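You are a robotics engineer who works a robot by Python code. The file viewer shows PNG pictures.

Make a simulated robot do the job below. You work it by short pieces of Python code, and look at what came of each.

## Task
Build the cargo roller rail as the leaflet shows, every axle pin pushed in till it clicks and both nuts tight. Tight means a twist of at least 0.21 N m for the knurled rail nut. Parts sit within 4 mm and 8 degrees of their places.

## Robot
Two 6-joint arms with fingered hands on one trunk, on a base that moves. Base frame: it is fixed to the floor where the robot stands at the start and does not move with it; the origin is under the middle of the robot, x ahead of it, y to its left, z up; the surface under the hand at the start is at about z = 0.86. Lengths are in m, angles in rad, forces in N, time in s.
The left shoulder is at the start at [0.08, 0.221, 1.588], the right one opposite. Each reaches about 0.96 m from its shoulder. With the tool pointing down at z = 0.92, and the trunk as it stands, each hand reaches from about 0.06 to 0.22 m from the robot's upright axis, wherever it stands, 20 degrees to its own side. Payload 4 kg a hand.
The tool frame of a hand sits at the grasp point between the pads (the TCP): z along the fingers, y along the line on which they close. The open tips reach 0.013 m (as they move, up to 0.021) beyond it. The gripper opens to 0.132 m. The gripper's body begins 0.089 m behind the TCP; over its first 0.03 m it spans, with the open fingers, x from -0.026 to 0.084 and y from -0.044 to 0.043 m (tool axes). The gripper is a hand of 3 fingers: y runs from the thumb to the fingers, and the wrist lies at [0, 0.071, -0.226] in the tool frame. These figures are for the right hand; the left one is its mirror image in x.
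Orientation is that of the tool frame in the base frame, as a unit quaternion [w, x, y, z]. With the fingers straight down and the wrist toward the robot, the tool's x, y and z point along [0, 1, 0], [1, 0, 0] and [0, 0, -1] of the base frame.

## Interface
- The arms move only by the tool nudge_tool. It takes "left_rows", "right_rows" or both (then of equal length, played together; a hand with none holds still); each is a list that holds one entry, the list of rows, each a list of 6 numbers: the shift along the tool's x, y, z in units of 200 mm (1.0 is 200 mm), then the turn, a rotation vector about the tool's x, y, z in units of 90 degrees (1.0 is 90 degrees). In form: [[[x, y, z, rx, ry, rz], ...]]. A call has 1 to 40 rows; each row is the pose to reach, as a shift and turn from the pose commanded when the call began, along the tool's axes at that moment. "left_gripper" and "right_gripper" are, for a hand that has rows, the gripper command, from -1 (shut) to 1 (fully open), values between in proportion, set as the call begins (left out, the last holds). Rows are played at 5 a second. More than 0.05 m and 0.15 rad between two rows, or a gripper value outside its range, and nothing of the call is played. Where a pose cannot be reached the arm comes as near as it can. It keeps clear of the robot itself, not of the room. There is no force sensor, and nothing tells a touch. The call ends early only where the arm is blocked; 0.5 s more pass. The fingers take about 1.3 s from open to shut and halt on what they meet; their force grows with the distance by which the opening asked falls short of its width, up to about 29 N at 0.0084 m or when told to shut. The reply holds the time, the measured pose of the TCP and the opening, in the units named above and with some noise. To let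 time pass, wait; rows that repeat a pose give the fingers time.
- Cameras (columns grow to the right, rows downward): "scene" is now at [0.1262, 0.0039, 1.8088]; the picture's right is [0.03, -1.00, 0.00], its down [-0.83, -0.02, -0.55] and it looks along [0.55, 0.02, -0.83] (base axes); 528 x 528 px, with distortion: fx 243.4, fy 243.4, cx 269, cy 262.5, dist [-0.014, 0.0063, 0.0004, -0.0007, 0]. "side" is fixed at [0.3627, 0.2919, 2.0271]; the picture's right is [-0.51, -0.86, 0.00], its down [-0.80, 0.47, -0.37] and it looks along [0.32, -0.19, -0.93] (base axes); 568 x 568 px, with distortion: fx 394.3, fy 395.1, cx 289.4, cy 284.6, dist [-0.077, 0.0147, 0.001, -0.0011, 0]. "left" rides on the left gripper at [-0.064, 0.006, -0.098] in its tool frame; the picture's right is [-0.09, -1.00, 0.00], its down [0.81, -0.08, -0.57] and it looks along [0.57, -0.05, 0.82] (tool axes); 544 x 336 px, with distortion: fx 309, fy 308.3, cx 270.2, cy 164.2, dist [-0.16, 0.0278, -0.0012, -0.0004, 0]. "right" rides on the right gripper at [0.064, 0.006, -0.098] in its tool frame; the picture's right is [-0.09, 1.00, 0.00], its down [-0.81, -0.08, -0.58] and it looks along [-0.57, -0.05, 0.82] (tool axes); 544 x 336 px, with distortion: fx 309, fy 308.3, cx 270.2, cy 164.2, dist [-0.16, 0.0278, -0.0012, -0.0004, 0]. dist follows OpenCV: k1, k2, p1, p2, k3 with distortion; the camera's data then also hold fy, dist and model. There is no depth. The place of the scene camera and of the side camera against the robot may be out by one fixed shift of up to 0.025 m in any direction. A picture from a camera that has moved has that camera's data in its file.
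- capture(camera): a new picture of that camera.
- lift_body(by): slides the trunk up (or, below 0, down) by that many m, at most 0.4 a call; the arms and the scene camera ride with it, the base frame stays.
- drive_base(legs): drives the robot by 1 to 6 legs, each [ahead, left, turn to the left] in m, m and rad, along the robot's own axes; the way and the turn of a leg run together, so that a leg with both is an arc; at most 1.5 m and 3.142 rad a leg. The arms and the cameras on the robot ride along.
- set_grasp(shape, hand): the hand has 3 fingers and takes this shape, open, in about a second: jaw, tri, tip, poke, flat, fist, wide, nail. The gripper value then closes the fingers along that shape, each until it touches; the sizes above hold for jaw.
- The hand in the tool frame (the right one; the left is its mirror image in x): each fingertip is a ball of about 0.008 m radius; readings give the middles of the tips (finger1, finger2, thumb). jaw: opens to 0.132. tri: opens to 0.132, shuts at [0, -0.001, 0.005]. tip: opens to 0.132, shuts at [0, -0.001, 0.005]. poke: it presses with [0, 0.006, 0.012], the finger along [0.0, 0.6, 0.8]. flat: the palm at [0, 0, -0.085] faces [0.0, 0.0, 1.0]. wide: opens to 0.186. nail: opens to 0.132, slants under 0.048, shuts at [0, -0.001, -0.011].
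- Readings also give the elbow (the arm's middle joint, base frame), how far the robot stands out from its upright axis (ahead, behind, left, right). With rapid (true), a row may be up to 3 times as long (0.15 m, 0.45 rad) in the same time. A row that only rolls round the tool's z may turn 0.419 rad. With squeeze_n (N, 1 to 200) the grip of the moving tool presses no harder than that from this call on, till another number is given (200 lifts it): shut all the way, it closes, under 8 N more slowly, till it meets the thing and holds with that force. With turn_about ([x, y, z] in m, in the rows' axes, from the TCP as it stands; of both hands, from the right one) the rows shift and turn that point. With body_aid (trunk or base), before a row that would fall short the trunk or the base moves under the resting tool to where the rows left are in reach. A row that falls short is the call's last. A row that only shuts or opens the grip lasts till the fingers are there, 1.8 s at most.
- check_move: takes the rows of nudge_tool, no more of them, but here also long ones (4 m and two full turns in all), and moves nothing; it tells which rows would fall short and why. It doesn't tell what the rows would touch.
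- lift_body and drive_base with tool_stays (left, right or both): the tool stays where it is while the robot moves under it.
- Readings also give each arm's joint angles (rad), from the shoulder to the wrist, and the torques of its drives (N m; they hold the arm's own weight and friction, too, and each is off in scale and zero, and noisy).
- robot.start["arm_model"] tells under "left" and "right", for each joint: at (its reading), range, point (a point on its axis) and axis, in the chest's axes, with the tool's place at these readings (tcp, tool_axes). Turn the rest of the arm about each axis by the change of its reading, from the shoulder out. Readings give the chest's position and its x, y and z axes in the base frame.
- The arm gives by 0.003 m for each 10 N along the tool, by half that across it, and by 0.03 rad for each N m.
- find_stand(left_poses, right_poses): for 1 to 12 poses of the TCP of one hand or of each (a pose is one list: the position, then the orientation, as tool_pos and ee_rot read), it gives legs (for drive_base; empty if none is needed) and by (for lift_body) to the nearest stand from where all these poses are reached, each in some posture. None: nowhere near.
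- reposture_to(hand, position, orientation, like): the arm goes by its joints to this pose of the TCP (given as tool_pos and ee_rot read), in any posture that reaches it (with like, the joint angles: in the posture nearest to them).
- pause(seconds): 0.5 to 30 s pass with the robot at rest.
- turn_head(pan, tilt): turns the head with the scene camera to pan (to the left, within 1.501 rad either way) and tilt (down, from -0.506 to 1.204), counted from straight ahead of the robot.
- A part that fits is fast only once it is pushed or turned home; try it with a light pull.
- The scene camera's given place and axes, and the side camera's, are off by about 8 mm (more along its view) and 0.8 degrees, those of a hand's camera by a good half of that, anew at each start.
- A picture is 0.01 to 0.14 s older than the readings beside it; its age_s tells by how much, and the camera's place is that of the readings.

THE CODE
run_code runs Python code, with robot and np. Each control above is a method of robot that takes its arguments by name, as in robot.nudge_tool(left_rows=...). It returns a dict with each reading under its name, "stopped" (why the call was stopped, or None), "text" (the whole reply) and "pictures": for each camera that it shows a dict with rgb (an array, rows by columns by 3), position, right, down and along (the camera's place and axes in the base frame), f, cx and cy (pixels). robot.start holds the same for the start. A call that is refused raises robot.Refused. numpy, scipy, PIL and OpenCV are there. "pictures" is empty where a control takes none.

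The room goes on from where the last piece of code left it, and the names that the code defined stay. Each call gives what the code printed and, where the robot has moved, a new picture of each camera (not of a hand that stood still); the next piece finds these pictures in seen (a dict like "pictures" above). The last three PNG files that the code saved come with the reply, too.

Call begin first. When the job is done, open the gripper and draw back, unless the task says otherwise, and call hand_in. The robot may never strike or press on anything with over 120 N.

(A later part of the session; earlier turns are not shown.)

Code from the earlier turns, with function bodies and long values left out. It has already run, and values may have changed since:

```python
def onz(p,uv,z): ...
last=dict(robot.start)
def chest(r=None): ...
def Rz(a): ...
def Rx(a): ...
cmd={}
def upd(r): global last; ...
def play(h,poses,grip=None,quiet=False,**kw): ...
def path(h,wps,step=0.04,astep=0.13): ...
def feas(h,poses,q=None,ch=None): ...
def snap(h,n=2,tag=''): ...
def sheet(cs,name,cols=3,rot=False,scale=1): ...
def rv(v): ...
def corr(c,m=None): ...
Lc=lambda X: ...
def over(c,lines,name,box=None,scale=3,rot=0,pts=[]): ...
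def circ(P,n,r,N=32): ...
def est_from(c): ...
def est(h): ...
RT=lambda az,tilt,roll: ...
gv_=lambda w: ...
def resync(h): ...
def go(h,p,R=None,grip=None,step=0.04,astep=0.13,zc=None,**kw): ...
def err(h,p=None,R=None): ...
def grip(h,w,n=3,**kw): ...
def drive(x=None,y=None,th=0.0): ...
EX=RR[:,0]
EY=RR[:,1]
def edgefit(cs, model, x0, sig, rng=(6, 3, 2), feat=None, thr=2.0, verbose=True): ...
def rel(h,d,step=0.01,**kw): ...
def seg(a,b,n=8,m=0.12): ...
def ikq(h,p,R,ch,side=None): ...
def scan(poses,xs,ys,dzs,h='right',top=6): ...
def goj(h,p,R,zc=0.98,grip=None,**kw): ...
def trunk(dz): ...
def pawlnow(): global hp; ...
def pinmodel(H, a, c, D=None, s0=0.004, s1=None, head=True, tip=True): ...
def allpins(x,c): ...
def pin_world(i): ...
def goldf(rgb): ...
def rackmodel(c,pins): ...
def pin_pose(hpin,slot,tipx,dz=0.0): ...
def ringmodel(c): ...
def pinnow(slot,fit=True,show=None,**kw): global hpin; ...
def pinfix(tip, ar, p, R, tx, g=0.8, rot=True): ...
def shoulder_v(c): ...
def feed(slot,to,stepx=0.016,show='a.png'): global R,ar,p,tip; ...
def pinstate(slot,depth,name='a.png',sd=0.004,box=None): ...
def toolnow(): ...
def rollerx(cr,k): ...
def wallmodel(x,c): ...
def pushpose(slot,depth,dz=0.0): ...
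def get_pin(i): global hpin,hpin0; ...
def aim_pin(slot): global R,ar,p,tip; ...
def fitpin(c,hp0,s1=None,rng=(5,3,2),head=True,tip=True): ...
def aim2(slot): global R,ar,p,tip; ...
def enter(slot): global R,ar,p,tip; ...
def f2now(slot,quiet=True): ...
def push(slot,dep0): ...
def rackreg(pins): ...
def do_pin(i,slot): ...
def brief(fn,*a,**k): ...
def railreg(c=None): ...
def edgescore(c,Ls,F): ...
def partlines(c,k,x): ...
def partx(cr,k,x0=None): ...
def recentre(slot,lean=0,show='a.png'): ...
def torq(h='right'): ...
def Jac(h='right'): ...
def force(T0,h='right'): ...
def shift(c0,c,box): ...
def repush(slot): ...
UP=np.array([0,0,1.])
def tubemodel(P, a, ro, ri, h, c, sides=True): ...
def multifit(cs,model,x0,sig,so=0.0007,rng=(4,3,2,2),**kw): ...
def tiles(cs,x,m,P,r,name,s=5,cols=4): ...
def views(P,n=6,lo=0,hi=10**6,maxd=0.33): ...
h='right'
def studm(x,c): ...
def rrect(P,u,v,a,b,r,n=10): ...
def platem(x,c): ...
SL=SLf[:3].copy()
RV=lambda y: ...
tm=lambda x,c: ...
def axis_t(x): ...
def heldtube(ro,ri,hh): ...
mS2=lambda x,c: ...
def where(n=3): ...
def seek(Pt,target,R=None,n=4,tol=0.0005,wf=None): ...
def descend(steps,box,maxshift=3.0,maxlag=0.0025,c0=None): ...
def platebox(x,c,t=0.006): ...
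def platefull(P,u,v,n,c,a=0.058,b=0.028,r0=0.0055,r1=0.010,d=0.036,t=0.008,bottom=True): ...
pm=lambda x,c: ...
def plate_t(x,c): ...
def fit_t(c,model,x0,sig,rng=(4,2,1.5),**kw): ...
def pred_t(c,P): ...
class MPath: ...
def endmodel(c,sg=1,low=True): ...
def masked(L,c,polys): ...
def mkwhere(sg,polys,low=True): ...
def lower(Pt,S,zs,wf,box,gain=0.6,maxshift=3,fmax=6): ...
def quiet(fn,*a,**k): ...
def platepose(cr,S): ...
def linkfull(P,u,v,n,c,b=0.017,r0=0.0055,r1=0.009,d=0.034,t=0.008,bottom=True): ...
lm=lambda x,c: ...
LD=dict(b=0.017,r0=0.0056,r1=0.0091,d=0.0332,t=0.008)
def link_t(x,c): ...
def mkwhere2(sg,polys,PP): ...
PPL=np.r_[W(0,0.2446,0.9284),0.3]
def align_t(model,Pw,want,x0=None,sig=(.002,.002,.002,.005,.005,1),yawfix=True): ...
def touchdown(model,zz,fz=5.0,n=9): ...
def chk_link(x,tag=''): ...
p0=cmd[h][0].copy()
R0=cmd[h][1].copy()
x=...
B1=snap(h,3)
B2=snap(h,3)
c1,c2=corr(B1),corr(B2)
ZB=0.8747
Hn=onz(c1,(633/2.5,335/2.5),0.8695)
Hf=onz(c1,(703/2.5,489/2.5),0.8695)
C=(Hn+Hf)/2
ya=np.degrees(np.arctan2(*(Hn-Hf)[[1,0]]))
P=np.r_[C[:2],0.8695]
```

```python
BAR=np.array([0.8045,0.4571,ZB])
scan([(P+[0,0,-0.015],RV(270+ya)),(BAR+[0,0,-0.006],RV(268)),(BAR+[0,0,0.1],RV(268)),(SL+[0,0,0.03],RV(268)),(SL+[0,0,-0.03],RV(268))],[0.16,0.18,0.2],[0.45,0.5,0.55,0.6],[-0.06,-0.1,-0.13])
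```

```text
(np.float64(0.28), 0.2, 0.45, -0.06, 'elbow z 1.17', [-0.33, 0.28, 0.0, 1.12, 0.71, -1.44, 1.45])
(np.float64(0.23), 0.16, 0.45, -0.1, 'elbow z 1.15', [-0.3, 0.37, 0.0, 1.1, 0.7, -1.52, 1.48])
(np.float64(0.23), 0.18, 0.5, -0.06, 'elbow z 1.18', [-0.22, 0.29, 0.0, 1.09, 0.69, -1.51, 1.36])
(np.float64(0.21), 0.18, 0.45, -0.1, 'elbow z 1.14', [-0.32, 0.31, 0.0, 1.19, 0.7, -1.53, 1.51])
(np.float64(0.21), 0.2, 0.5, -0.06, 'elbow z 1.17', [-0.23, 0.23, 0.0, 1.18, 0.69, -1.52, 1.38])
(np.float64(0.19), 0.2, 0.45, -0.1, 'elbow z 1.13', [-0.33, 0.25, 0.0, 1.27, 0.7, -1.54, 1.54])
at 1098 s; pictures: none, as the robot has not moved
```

```python
go(h,[0.75,0.44,1.0],RV(270))
drive(0.19,0.47)
R=RV(270+ya);go(h,np.r_[P[:2],1.0],R,grip=gv_(0.045));go(h,P+[0,0,0.02],R,step=0.03)
align_t(link_t,P,[0,0,0.0]);align_t(link_t,P,[0,0,-0.007])
go(h,cmd[h][0],cmd[h][1]@Rx(-2.7))
def touchdown(model,zz,fz=5.0,n=9,rx=0.0):
    upd(robot.pause(seconds=0.5));T0=torq()
    for i in range(n):
        c=snap(h,2);x,tc=fit_t(c,model,np.r_[0,0,zz,rx,0,0],[.002,.002,.002,.005,.005,1],verbose=False);F=force(T0);zz=x[2]-0.0005
        print(np.round(x,4),np.round(F,1),np.array(last['right_fingertips'])[:,2],'z %.4f'%est_from(c)[0][2])
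        if F[2]<-fz: break
        rel(h,[0,0,-0.001])
    return x,T0
x,T0=touchdown(link_t,-0.007,fz=8,n=11,rx=0.047)
print(grip(h,0.0,6,squeeze_n=5),last['right_fingertips'],force(T0))
x=chk_link(x,'closed')
rel(h,[0,0,0.010],step=0.005);x=chk_link(x,'lifted')
```

```text
drive None [0.1869, 0.4725, -0.036] [0.1926, 0.4739, 1.5259]
fit n 157 med px 0.23 inl 0.90
[ 0.0011 -0.      0.0209  0.0005  0.0003 -0.1088]
fit n 158 med px 0.24 inl 0.89
[-0.0007  0.0001 -0.0022  0.0002 -0.0003 -0.1025]
[-0.0008 -0.0008 -0.0069  0.0471 -0.0026 -0.0856] [0. 0. 0.] [-0.01   -0.0101 -0.0123] z 0.8630
[-0.0007 -0.0008 -0.0072  0.0469 -0.0032 -0.1037] [ 0.5  0.2 -0.7] [-0.01   -0.0101 -0.0123] z 0.8630
[-0.0007 -0.0008 -0.008   0.048  -0.0019 -0.094 ] [ 0.4  0.4 -0.7] [-0.01   -0.0101 -0.0123] z 0.8626
[-0.0011  0.0002 -0.009   0.0463 -0.0017 -0.1011] [ 0.4  0.  -1.2] [-0.01   -0.0101 -0.0123] z 0.8613
[-0.0011  0.     -0.0096  0.0459 -0.0018 -0.1414] [ 1.  -0.8 -3. ] [-0.01   -0.0101 -0.0123] z 0.8609
[-0.0012  0.0003 -0.0096  0.047  -0.0026 -0.0505] [ 1.5 -0.6 -4.1] [-0.01   -0.0101 -0.0123] z 0.8609
[-0.0011  0.0005 -0.0099  0.046  -0.0018 -0.0404] [ 0.1 -3.2 -4.6] [-0.01   -0.0101 -0.0122] z 0.8608
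[-0.0013  0.0006 -0.0101  0.0463 -0.0011 -0.0095] [ 1.9 -2.8 -7.5] [-0.01   -0.0101 -0.0122] z 0.8610
[-0.0012  0.0008 -0.0099  0.046  -0.0019  0.0753] [  1.8  -3.2 -10.8] [-0.01   -0.0101 -0.0122] z 0.8605
0.0319 [[0.0122, 0.0221, -0.0107], [-0.0117, 0.022, -0.0112], [-0.0006, -0.0244, -0.0129]] [ 0.7916 -3.2377 -7.1566]
closed [-0.0017 -0.0014 -0.0113  0.0467 -0.0021  0.1056] [[22.1, -10.7], [22.0, -11.2], [-24.4, -12.9]] 0.0319
lifted [-0.0019 -0.0015 -0.0103  0.0127 -0.001  -0.0003] [[22.1, -10.7], [22.0, -11.2], [-25.4, -11.6]] 0.0305
at 1116 s; pictures: scene, right, left, side
```

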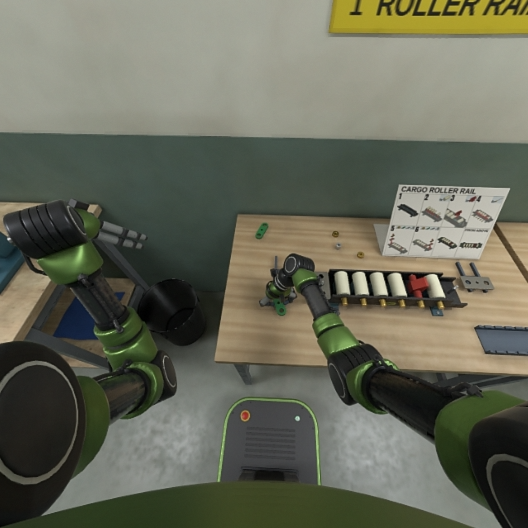

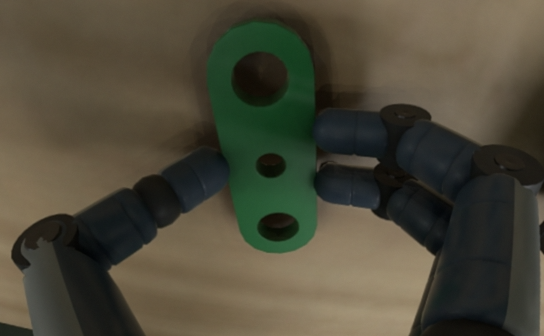

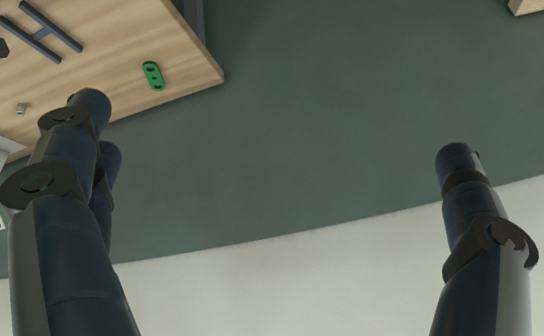

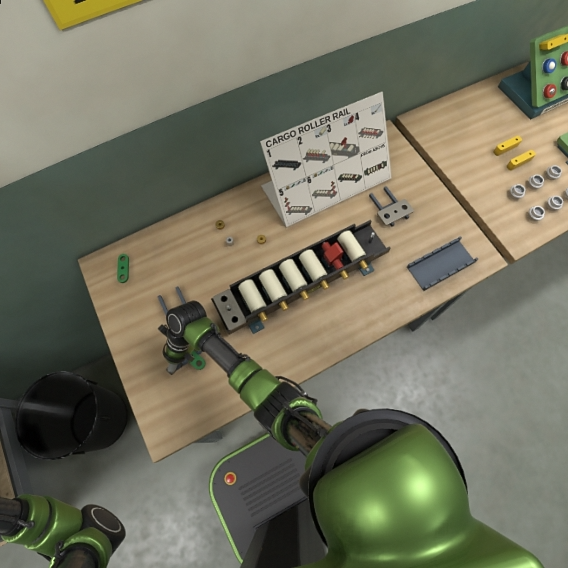

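```python
def partpose_R(x): return rv(np.array([x[3],x[4],0]))@Rz(x[5])
Rr=partpose_R(x);R=RV(268.15)@Rr.T;Bt=x[:3]+Rr@UP*0.008
off=cmd[h][0]-est(h)[0]
tgt=BAR+UP*0.006-R@Bt+off*0.7
ps=path(h,[(np.r_[cmd[h][0][:2],tgt[2]],None),(tgt,R)],step=0.008,astep=0.04);print(len(ps),feas(h,ps)[:2])
play(h,ps,quiet=True);x=chk_link(x,'over bar')
c=snap(h,2);cr=corr(c)
def barlines():
    L=[]
    for yc in(0.458,0.3977):
        for s in(-1,1): L.append(seg(np.array([0.7772-(0.458-yc)*0.032,yc+s*0.0046,ZB]),np.array([0.7772-(0.458-yc)*0.032,yc+s*0.0046,ZB])+EX*0.14,30))
    return L
over(cr,barlines(),'a.png',None,3);p,Rm=est_from(c);print((p+Rm@Bt-BAR)*1000)
```

```text
16 (np.float64(7.090433694643791e-05), np.float64(0.48316959009174454))
over bar [-0.0018 -0.0011 -0.0106  0.0233  0.0024  0.0984] [[22.1, -10.7], [22.0, -11.2], [-24.4, -13.5]] 0.031
[0.092  1.6916 5.7072]
at 1120 s; pictures: scene, right, side, a.png
```

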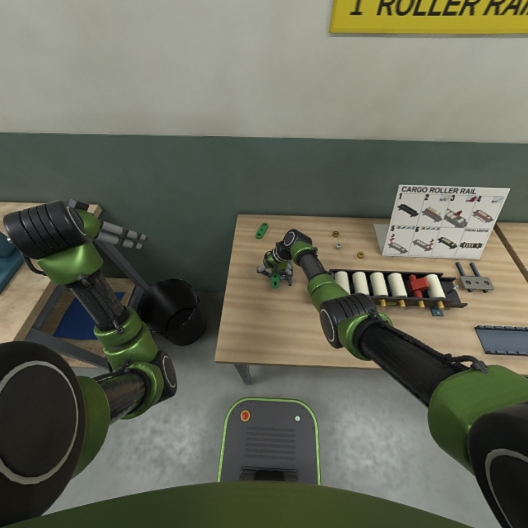

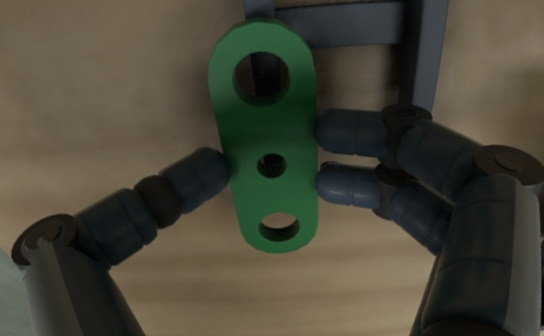

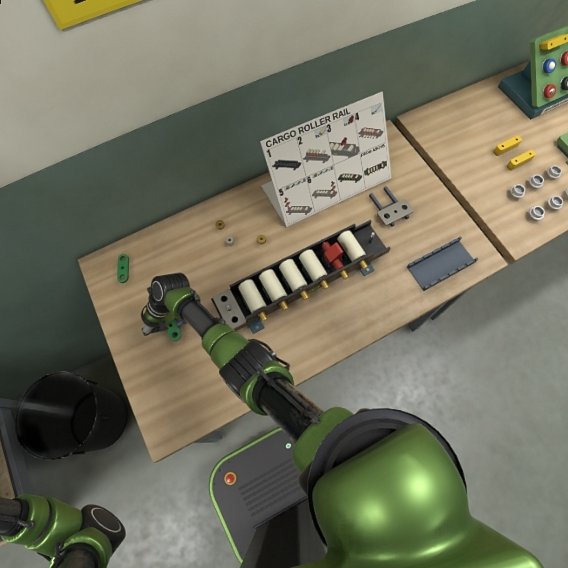

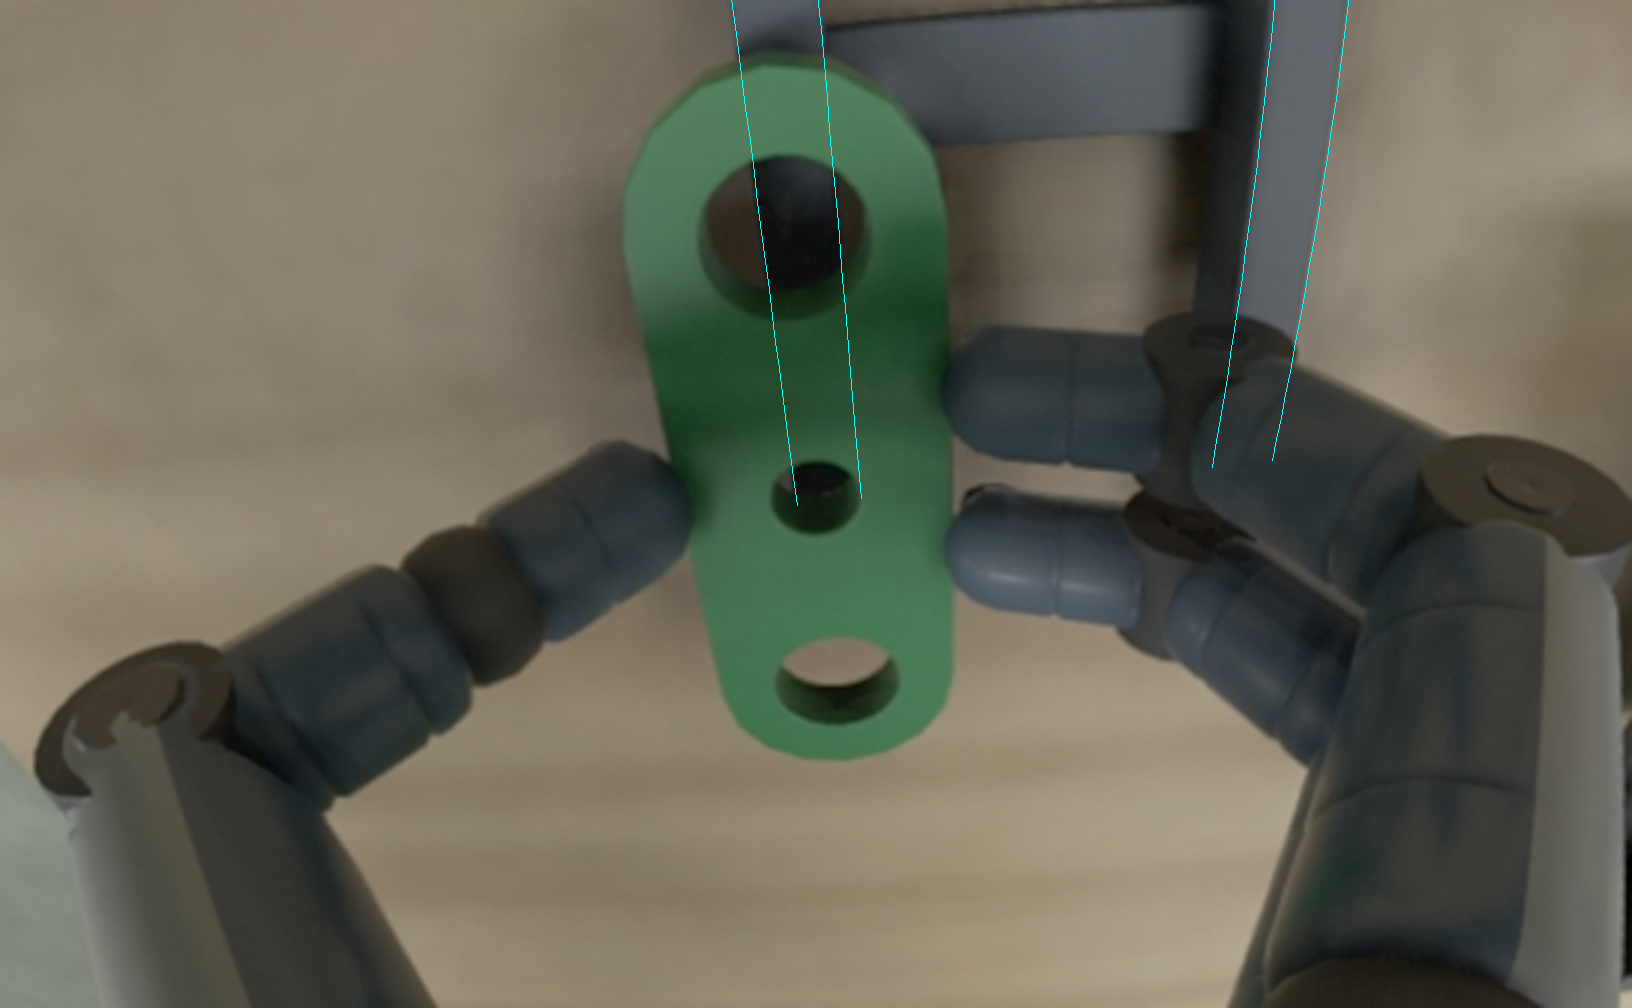

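```python
rel(h,[0,-0.0015,-0.003],step=0.002);T0=torq()
for i in range(6):
    rel(h,[0,0,-0.001]);F=force(T0);x=chk_link(x,str(np.round(F,1)));p,Rm=est(h);print((p+Rm@Bt-BAR)*1000)
    if F[2]<-2.5 or x[2]<-0.012: break
print(grip(h,0.046,4));upd(robot.pause(seconds=0.5));x=chk_link(x,'open')
```

```text
[ 0.4  0.1 -0. ] [-0.0017 -0.0011 -0.0107  0.0197  0.0033  0.0704] [[22.1, -10.7], [22.0, -11.2], [-24.4, -13.5]] 0.031
[ 0.1153 -1.2147  1.9146]
[ 0.4  1.  -1.6] [-0.0018 -0.001  -0.0108  0.0217 -0.0044  0.0508] [[22.1, -10.7], [22.0, -11.2], [-24.4, -13.5]] 0.0311
[ 0.4584 -0.6255  0.7486]
[ 0.2  0.7 -2. ] [-0.0018 -0.0009 -0.011   0.0223 -0.0037  0.0491] [[22.1, -10.7], [22.0, -11.2], [-24.4, -13.5]] 0.0315
[ 0.5111 -0.6134  0.6136]
[ 0.2 -1.3 -2.5] [-0.0018 -0.0012 -0.0114  0.015  -0.0042  0.091 ] [[22.1, -10.7], [22.0, -11.2], [-24.4, -13.5]] 0.0316
[ 1.2099 -1.2279  0.6614]
0.0454
open [-0.0019 -0.0012 -0.0131  0.0075 -0.0029  0.0236] [[30.4, -10.5], [31.2, -10.3], [-31.5, -12.1]] 0.0454
at 1126 s; pictures: scene, right, side
```

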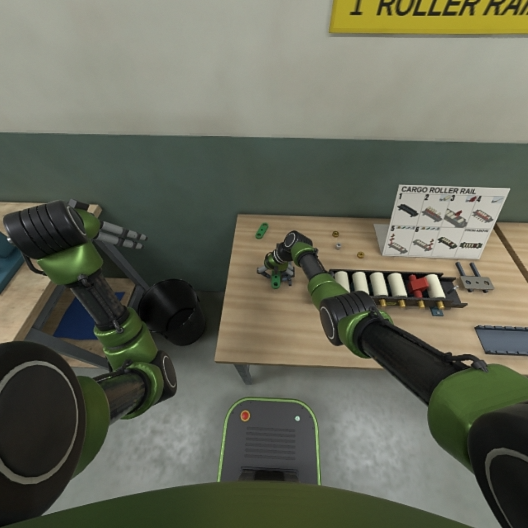

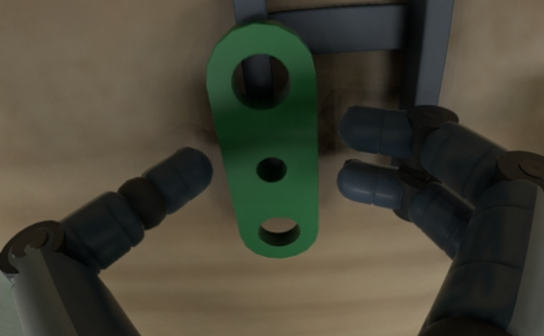

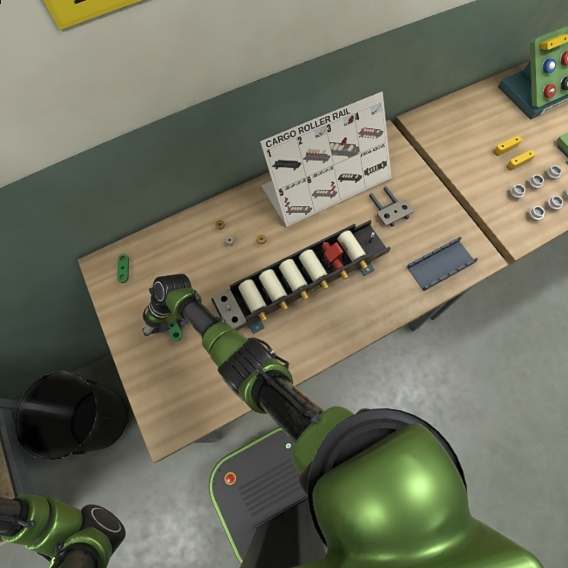

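```python
p,Rm=est(h);Pw=p+Rm@x[:3];print(Pw)
rel(h,[0,0,0.045],step=0.012)
r=upd(robot.set_grasp(shape='jaw',hand='right'));resync(h)
R=RV(268.15);go(h,Pw+[0,0,0.022],R,grip=gv_(0.048));grip(h,0.048,3)
align_t(link_t,Pw,[0,0,0.012]);align_t(link_t,Pw,[0,0,0.0002]);x=chk_link(np.r_[0,0,0,0,0,0],'down')
if abs(x[2])>0.0009 or abs(x[1])>0.001:
    go(h,cmd[h][0]+cmd[h][1]@(0.8*x[:3]));x=chk_link(np.r_[0,0,0,0,0,0],'down')
print(grip(h,0.0,6,squeeze_n=6));print(grip(h,0.0,3,squeeze_n=15));x=chk_link(x,'closed')
rel(h,[0,0,0.012],step=0.005);x=chk_link(x,'lifted')
```

```text
[0.8033 0.4549 0.8848]
fit n 156 med px 0.23 inl 0.92
[ 0.0013  0.0004  0.0222 -0.0011  0.0039 -0.555 ]
fit n 155 med px 0.25 inl 0.89
[ 0.0002 -0.0001  0.0114 -0.0009  0.0046 -0.0429]
down [-0.0011  0.0001  0.0014 -0.0099  0.0074 -0.0001] [[33.5, 6.0], [32.4, 6.2], [-32.6, 3.8]] 0.0479
down [-0.     -0.0003  0.0009 -0.0052  0.008  -0.0236] [[33.5, 6.0], [32.4, 6.2], [-32.6, 3.8]] 0.0479
0.0304
0.031
closed [ 0.0002  0.0001 -0.0005  0.024   0.0024 -0.0305] [[21.9, 5.4], [21.7, 4.9], [-23.2, 3.5]] 0.031
lifted [ 0.0002  0.0001 -0.0006  0.0181  0.005  -0.0468] [[21.9, 5.4], [21.7, 4.9], [-23.2, 3.5]] 0.031
at 1138 s; pictures: scene, right, side
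```

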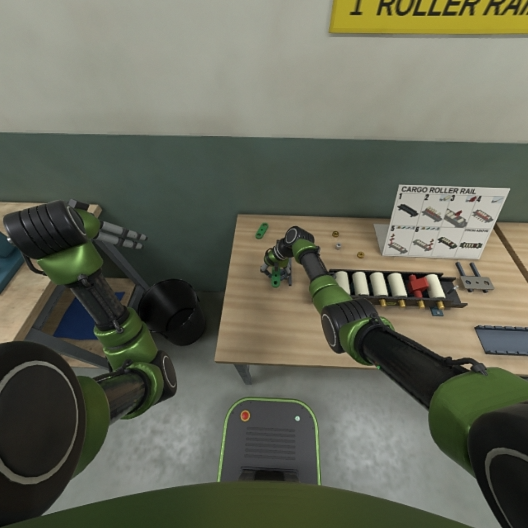

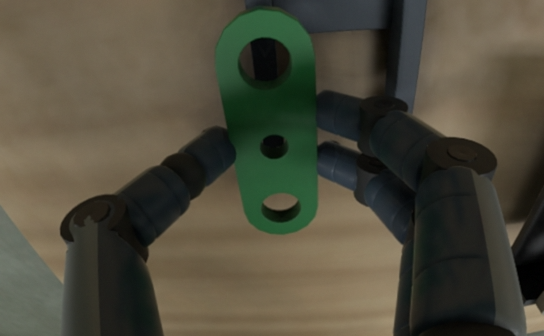

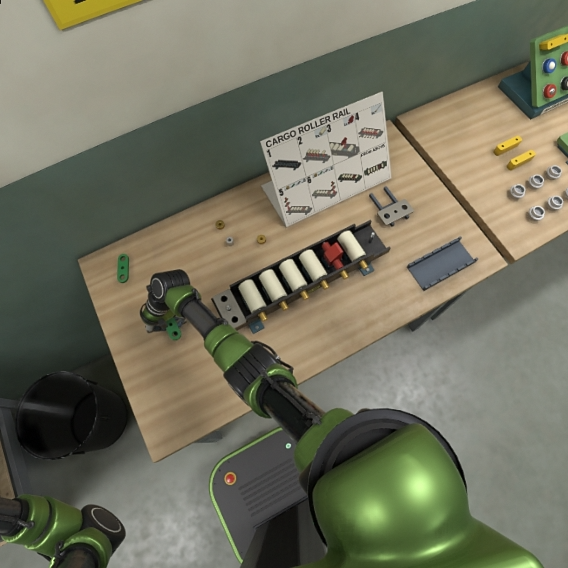

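```python
rel(h,[0,0,0.04],step=0.01);x=chk_link(x,'up1')
go(h,np.r_[cmd[h][0][:2],0.985],step=0.01);x=chk_link(x,'up2');assert abs(x[2])<0.002 and last['right_grip_width']>0.029
Rr=partpose_R(x);R=RV(268.15)@Rr.T
go(h,np.r_[SL[:2],0.985],R,step=0.012);upd(robot.pause(seconds=0.5));x=chk_link(x,'over');assert abs(x[2])<0.002 and last['right_grip_width']>0.029
XL=x.copy();Rr=partpose_R(x);Bt=XL[:3]+Rr@UP*0.008
LM=[MPath(np.array([(620,0),(970,0),(970,260),(1230,270),(1500,440),(1600,1008),(1170,1008),(1170,740),(970,590),(930,730),(730,720),(690,560),(450,780),(500,1008),(160,1008),(160,620),(610,360)])/3)]
wf=mkwhere2(1,LM,PPL)
p,Rm,cr=seek(Bt,SL+UP*0.015,R,wf=wf,n=2)
p,Rm,cr=seek(Bt,SL+UP*0.005,R,wf=wf,n=4)
over(cr,wf.mdl(cr)+[circ(SL,UP,0.004)],'a.png',None,3)
```

```text
up1 [ 0.0003  0.0001 -0.0005  0.0175  0.0007 -0.0239] [[21.9, 5.4], [21.7, 4.9], [-23.2, 3.5]] 0.031
up2 [ 0.0002  0.0001 -0.0004  0.0209 -0.0006 -0.0375] [[21.9, 5.4], [21.7, 4.9], [-23.2, 3.5]] 0.031
over [ 0.0002 -0.0006 -0.0004  0.0034  0.007  -0.0285] [[21.9, 5.4], [21.7, 4.9], [-24.3, 4.1]] 0.0303
 reg mm [0.5 0.9 2.1] deg [-0.    0.01  0.02]
 seek err mm [  0.2  -0.3 -10.9] deg [-0.34 -0.33  0.33]
 reg mm [-0.2  1.5  0.3] deg [ 0.02  0.01 -0.  ]
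 seek err mm [ 0.8  0.1 -0.2] deg [ 0.22  0.29 -0.2 ]
 reg mm [-0.3  1.5  0.3] deg [0.02 0.01 0.02]
 seek err mm [  0.6   0.1 -10.3] deg [ 0.23  0.3  -0.17]
 reg mm [ 1.5 -0.   0.1] deg [ 0.28 -0.   -0.46]
 seek err mm [0.  0.7 1. ] deg [ 0.47  0.3  -0.63]
 reg mm [1.8 0.7 0.4] deg [ 0.04 -0.   -0.24]
 seek err mm [-0.5  0.8  0.2] deg [-0.24 -0.32  0.05]
 reg mm [0.2 0.8 1.3] deg [ 0.01  0.   -0.21]
 seek err mm [ 0.3 -0.5  0.2] deg [-0.25 -0.31  0.15]
at 1151 s; pictures: scene, right, side, a.png
```

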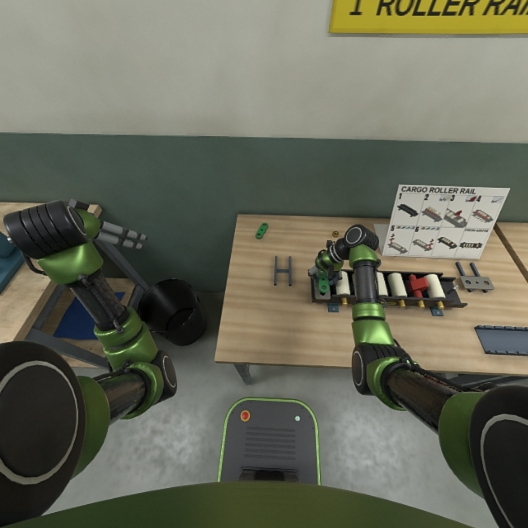

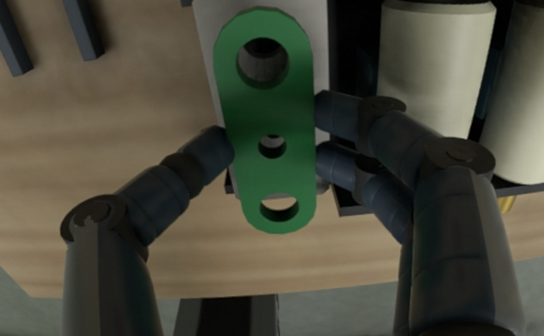

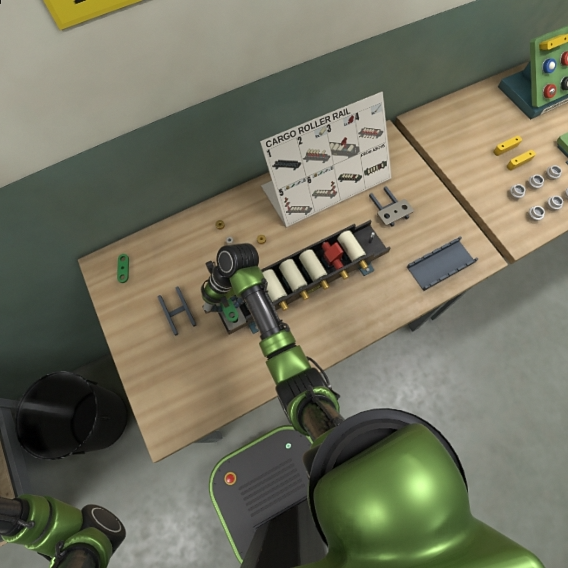

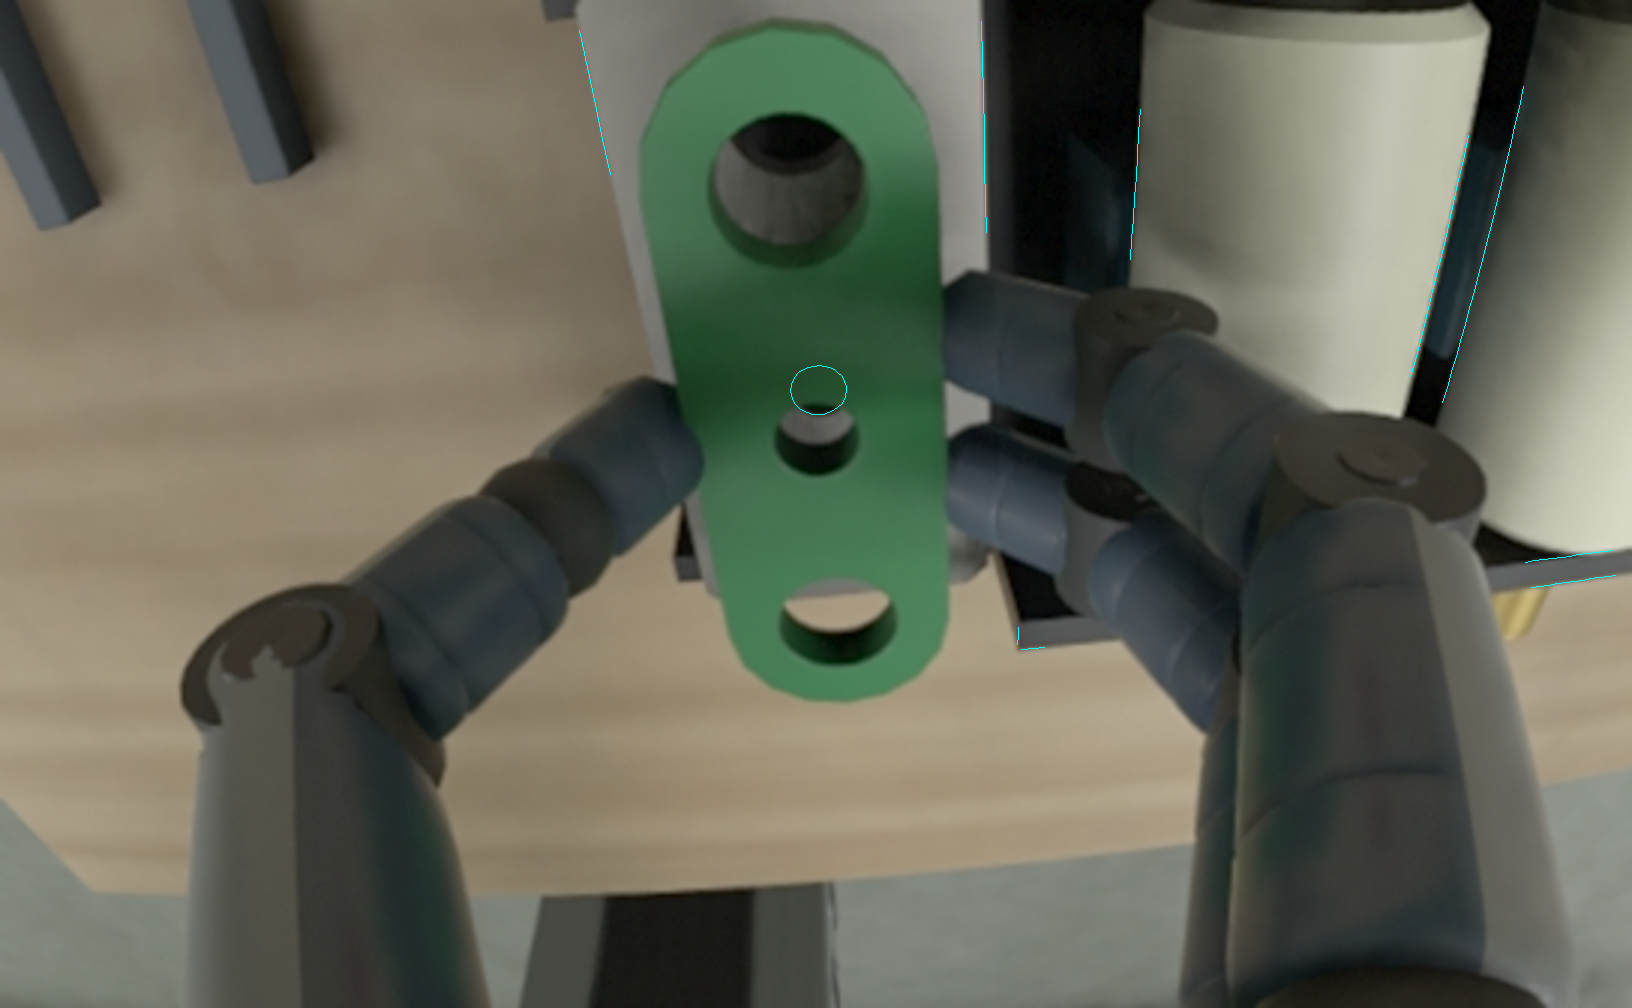

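```python
o=lower(Bt,SL,[0.953,0.951,0.949,0.947,0.944,0.940],wf,(250,180,305,228),gain=0.5,fmax=4)
sheet([dict(rgb=c['rgb'][100:180,230:320]) for c in o],'a.png',cols=3,scale=6)
```

```text
want z 0.9530 is 0.9537 off [-0.2  0.8] shift [0.06 0.13] F [ 0.3  0.1 -1.1] w 0.0303
want z 0.9510 is 0.9517 off [0.  0.4] shift [0.06 0.1 ] F [ 0.6  0.1 -1.4] w 0.0303
want z 0.9490 is 0.9498 off [-0.1  0.3] shift [0.06 0.04] F [ 0.4 -0.  -0.7] w 0.0303
want z 0.9470 is 0.9468 off [-0.1 -0. ] shift [ 0.01 -0.24] F [ 1.1  0.4 -1.5] w 0.0303
want z 0.9440 is 0.9445 off [-0.1 -0.6] shift [-0.04 -0.35] F [ 0.8  0.4 -1.4] w 0.0303
want z 0.9400 is 0.9408 off [-0.1 -0. ] shift [ 0.15 -0.05] F [ 1.2  0.6 -1.7] w 0.0303
at 1155 s; pictures: scene, right, side, a.png
```

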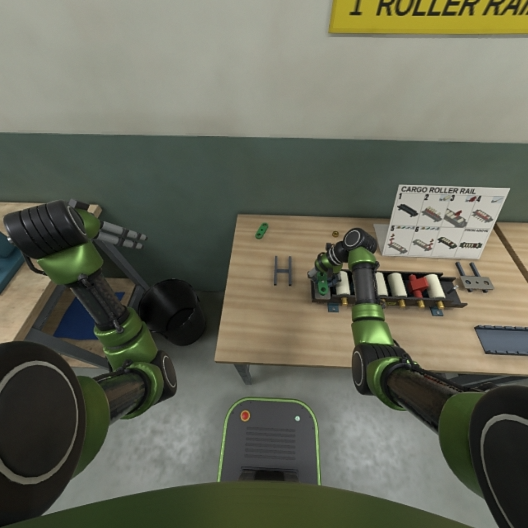

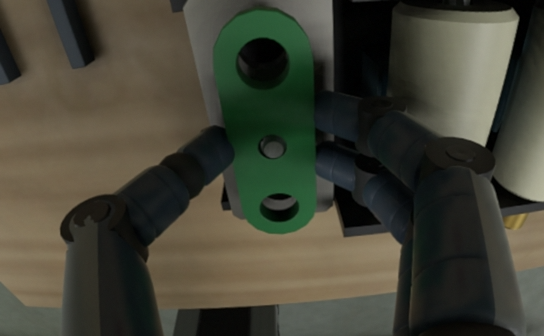

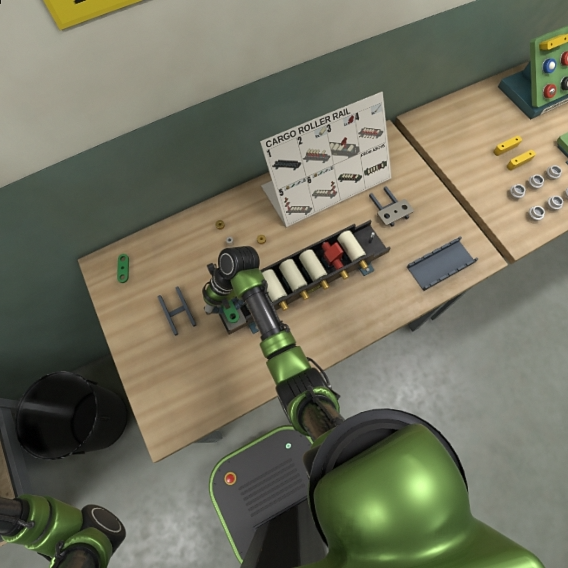

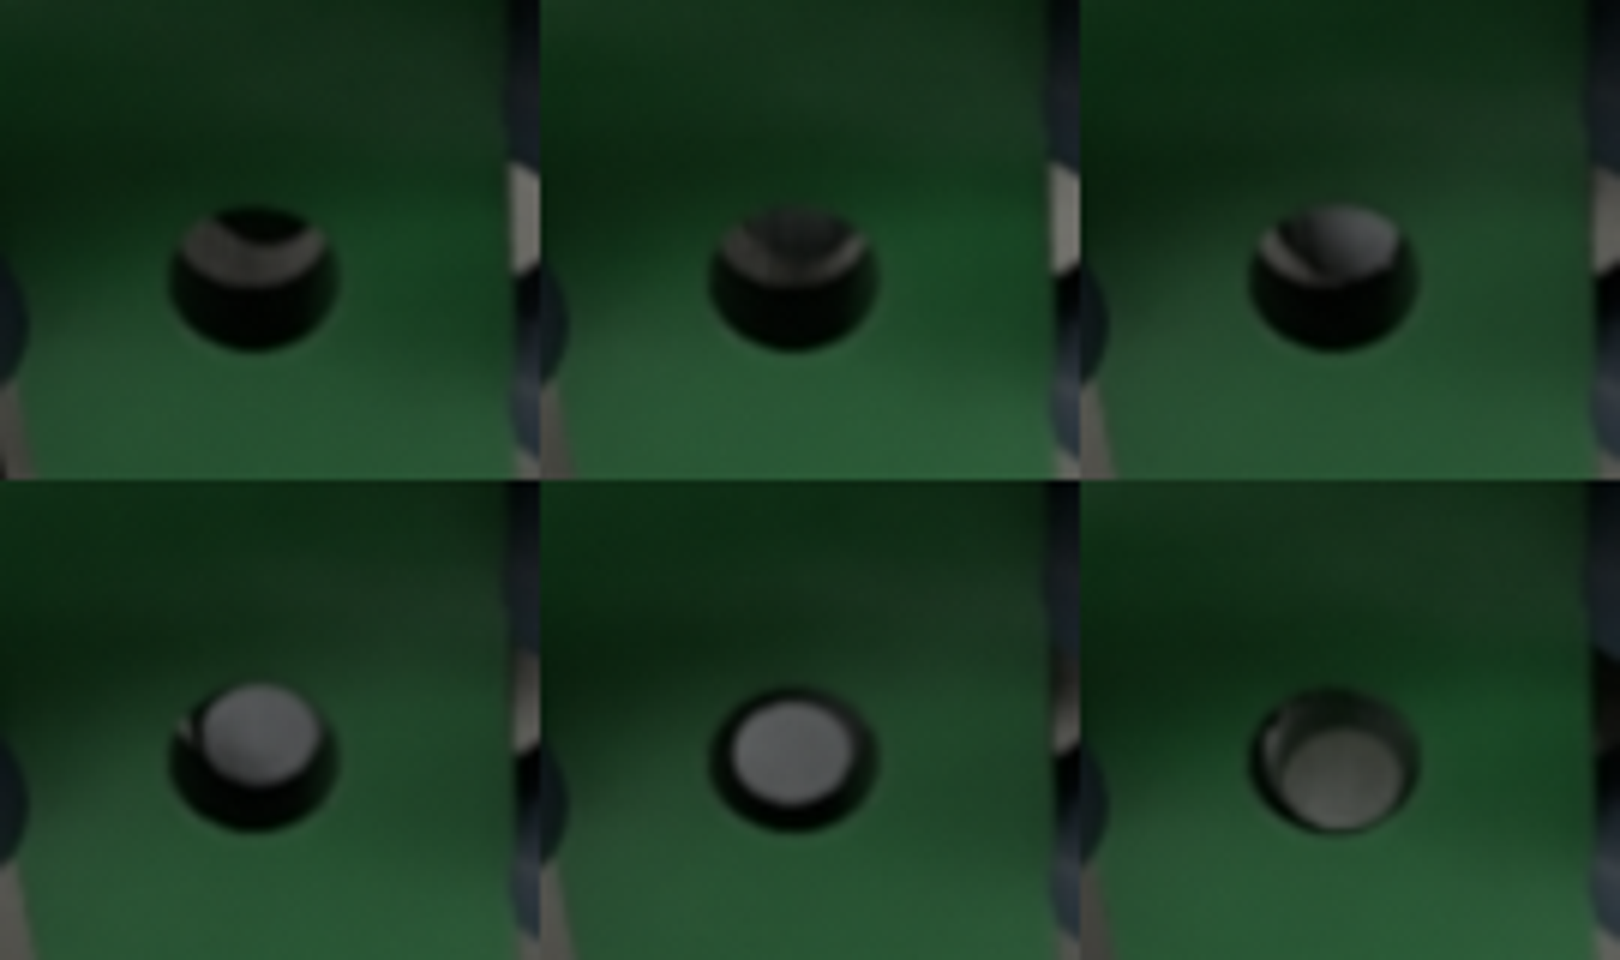

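```python
o=lower(Bt,SL,[0.937,0.935,0.934],wf,(250,180,305,228),gain=0.3,fmax=3.5)
print(grip(h,0.0,3,squeeze_n=3));print(grip(h,0.041,4))
rel(h,[0,0,0.055],step=0.012);upd(robot.pause(seconds=0.5))
def linkpose(cr,S):
    x=edgefit([cr],lambda x,c:masked(linkfull(x[:3],Rz(x[3])@EX,Rz(x[3])@EY,UP,c,**LD),c,[]),np.r_[S[:2],0.9364,0],[.001,.001,.001,4],rng=(5,3,2,1.5));print('link',np.round(Lc(x[:3]),4),'yaw %.2f'%x[3]);return x
p,Rm,cr=where();x=linkpose(cr,SL)
over(cr,linkfull(x[:3],Rz(x[3])@EX,Rz(x[3])@EY,UP,cr,**LD)+platefull(PPL[:3],Rz(PPL[3])@EX,Rz(PPL[3])@EY,UP,cr)[6:],'a.png',None,3)
```

```text
want z 0.9370 is 0.9369 off [-0.4  0.1] shift [0.28 0.26] F [-0.3  0.5  0.1] w 0.0303
want z 0.9350 is 0.9352 off [ 0.1 -0.3] shift [ 0.   -0.07] F [-0.4  0.1  0.5] w 0.0303
want z 0.9340 is 0.9351 off [ 0.1 -0. ] shift [ 0.07 -0.07] F [-0.4  0.3 -0.6] w 0.0303
0.031
0.0418

fit n 139 med px 0.22 inl 0.88
link [0.0004 0.2443 0.9359] yaw -0.04
at 1161 s; pictures: scene, right, side, a.png
```

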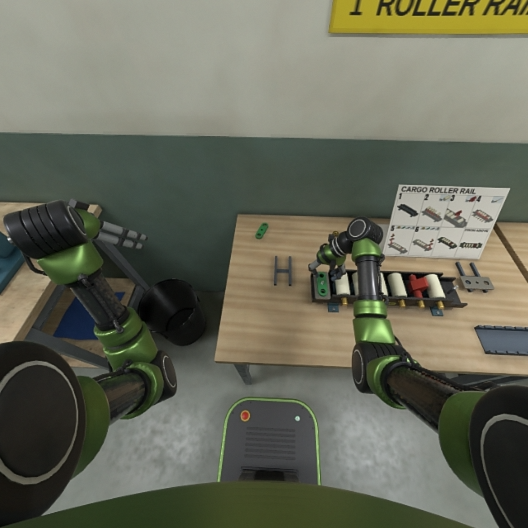

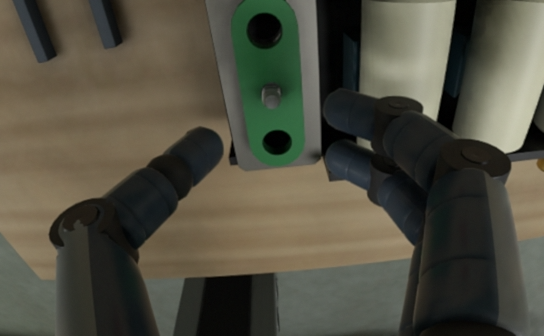

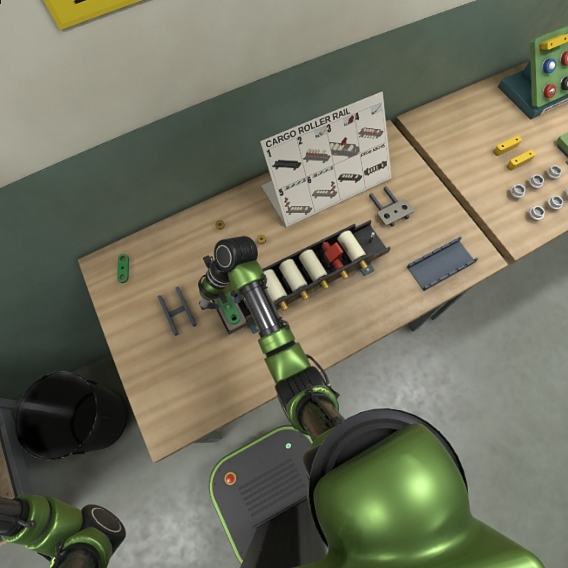

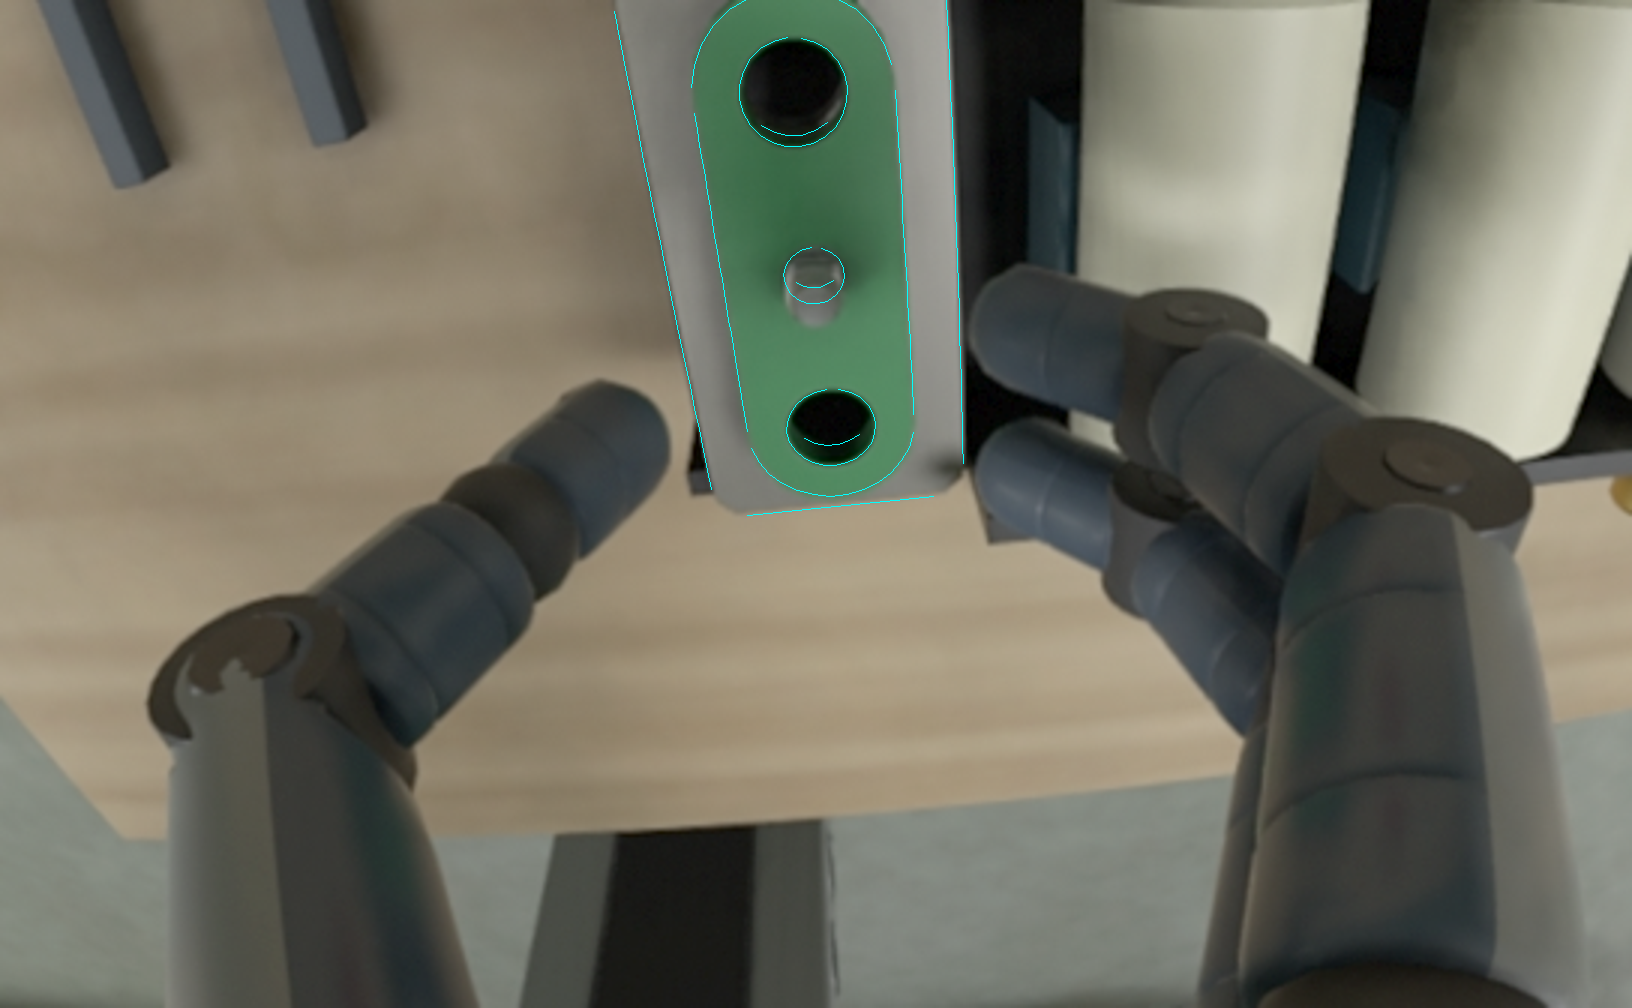

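```python
N2=np.array([0.9289,0.0821,0.873])
for y in(100,120,140):
    print(y);scan([(N2+[0,0,0.001],RV(y)),(N2+[0,0,0.12],RV(y))],[0.22,0.25,0.28],[0.24,0.28],[-0.08,-0.11,-0.14],top=3)
for ya_,yb in((165,75),(150,60),(140,50),(180,90)):
    print(ya_,yb);scan([(SL+[0,0,0.0],RV(y)) for y in(ya_,(ya_+yb)/2,yb)],[0.08,0.12,0.16,0.2],[0.28,0.36,0.44,0.52,0.6,0.68],[0,-0.04],top=3)
```

```text
100
(np.float64(0.33), 0.28, 0.28, -0.08, 'elbow z 1.21', [-0.17, 0.62, 0.0, 0.69, -0.72, -1.37, -1.41])
(np.float64(0.3), 0.28, 0.24, -0.08, 'elbow z 1.21', [-0.23, 0.66, 0.0, 0.61, -0.71, -1.38, -1.33])
(np.float64(0.29), 0.25, 0.28, -0.11, 'elbow z 1.20', [-0.16, 0.72, 0.0, 0.59, -0.72, -1.37, -1.42])

120
(np.float64(0.51), 0.28, 0.28, -0.08, 'elbow z 1.19', [-0.16, 0.5, 0.0, 0.88, -0.7, -1.2, -1.74])
(np.float64(0.5), 0.25, 0.28, -0.11, 'elbow z 1.18', [-0.15, 0.59, 0.0, 0.82, -0.69, -1.22, -1.76])
(np.float64(0.48), 0.28, 0.24, -0.08, 'elbow z 1.19', [-0.23, 0.54, 0.0, 0.83, -0.71, -1.23, -1.67])

140
(np.float64(0.69), 0.28, 0.28, -0.08, 'elbow z 1.18', [-0.13, 0.42, 0.0, 1.01, -0.59, -1.01, -2.1])
(np.float64(0.66), 0.25, 0.28, -0.11, 'elbow z 1.17', [-0.13, 0.51, 0.0, 0.97, -0.58, -1.04, -2.13])
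(np.float64(0.66), 0.28, 0.24, -0.08, 'elbow z 1.18', [-0.21, 0.45, 0.0, 0.97, -0.63, -1.04, -2.02])

165 75
(np.float64(0.28), 0.16, 0.36, 0, 'elbow z 1.23', [-0.35, 0.26, 0.0, 1.25, -0.47, -0.96, -2.37])
(np.float64(0.28), 0.16, 0.44, 0, 'elbow z 1.23', [-0.18, 0.19, 0.0, 1.34, -0.36, -0.92, -2.57])
(np.float64(0.26), 0.12, 0.44, -0.04, 'elbow z 1.20', [-0.17, 0.3, 0.0, 1.31, -0.33, -0.99, -2.62])

150 60
(np.float64(0.31), 0.16, 0.6, 0, 'elbow z 1.23', [0.13, 0.21, 0.0, 1.32, -0.32, -0.9, -2.63])
(np.float64(0.28), 0.12, 0.6, -0.04, 'elbow z 1.20', [0.12, 0.31, 0.0, 1.29, -0.31, -0.97, -2.65])
(np.float64(0.24), 0.2, 0.6, 0, 'elbow z 1.22', [0.15, 0.09, 0.0, 1.47, -0.3, -0.92, -2.66])

140 50
(np.float64(0.36), 0.16, 0.68, 0, 'elbow z 1.24', [0.28, 0.27, 0.0, 1.24, -0.35, -0.88, -2.59])
(np.float64(0.27), 0.2, 0.68, 0, 'elbow z 1.22', [0.3, 0.16, 0.0, 1.39, -0.32, -0.91, -2.63])
(np.float64(0.25), 0.16, 0.6, 0, 'elbow z 1.23', [0.11, 0.22, 0.0, 1.3, -0.45, -0.96, -2.4])

180 90
(np.float64(0.39), 0.2, 0.68, 0, 'elbow z 1.22', [0.41, 0.16, 0.0, 1.39, 0.33, -0.92, 2.61])
(np.float64(0.37), 0.16, 0.68, 0, 'elbow z 1.24', [0.38, 0.27, 0.0, 1.24, 0.32, -0.87, 2.64])
(np.float64(0.35), 0.12, 0.68, 0, 'elbow z 1.25', [0.35, 0.39, 0.0, 1.06, 0.31, -0.81, 2.65])
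at 1161 s; pictures: none, as the robot has not moved
```

```python
go(h,np.r_[cmd[h][0][:2],1.03],RV(268),grip=gv_(0.06))
go(h,[0.78,0.33,1.15],RT(0,30,-90),zc=1.0)
goj(h,[0.78,0.36,1.15],RT(5,35,100),zc=1.0);err(h)
go(h,[0.80,0.40,1.15],RT(5,35,100))
drive(0.19,0.27);drive(0.25,0.27)
trunk(-0.11);print(cmd[h][0])
R=RV(125);go(h,N2+[0,0,0.12],R,zc=0.96)
go(h,N2+[0,0,0.04],R,step=0.03);upd(robot.pause(seconds=0.5));c1=snap(h,3)
go(h,N2+[0,0,0.04],RV(100));upd(robot.pause(seconds=0.5));c2=snap(h,3)
go(h,N2+[0,0,0.03],RV(140));upd(robot.pause(seconds=0.5));c3=snap(h,3)
cs=[corr(c) for c in(c1,c2,c3)]
tiles(cs,np.r_[N2,0.0148,0.0056,0.0125],tm,N2-UP*0.005,55,'a.png',s=5.5,cols=3)
tiles(cs,None,lambda x,c:[],N2-UP*0.005,55,'b.png',s=5.5,cols=3)
```

```text
right at [0.7797 0.3591 1.147 ] err mm [-0.3 -0.9 -3. ] deg [ 0.11  0.35 -0.18] w 0.0596 q [-0.46  0.18  0.    2.   -0.88 -1.66 -1.51]
drive None [0.1912, 0.2678, -0.037] [0.1964, 0.268, 1.526]
drive None [0.2552, 0.2739, -0.03] [0.2551, 0.2722, 1.5271]
lift None [0.2557, 0.272, 1.4778]
[0.8644 0.1986 1.1001]
at 1187 s; pictures: scene, right, left, side, a.png, b.png
```

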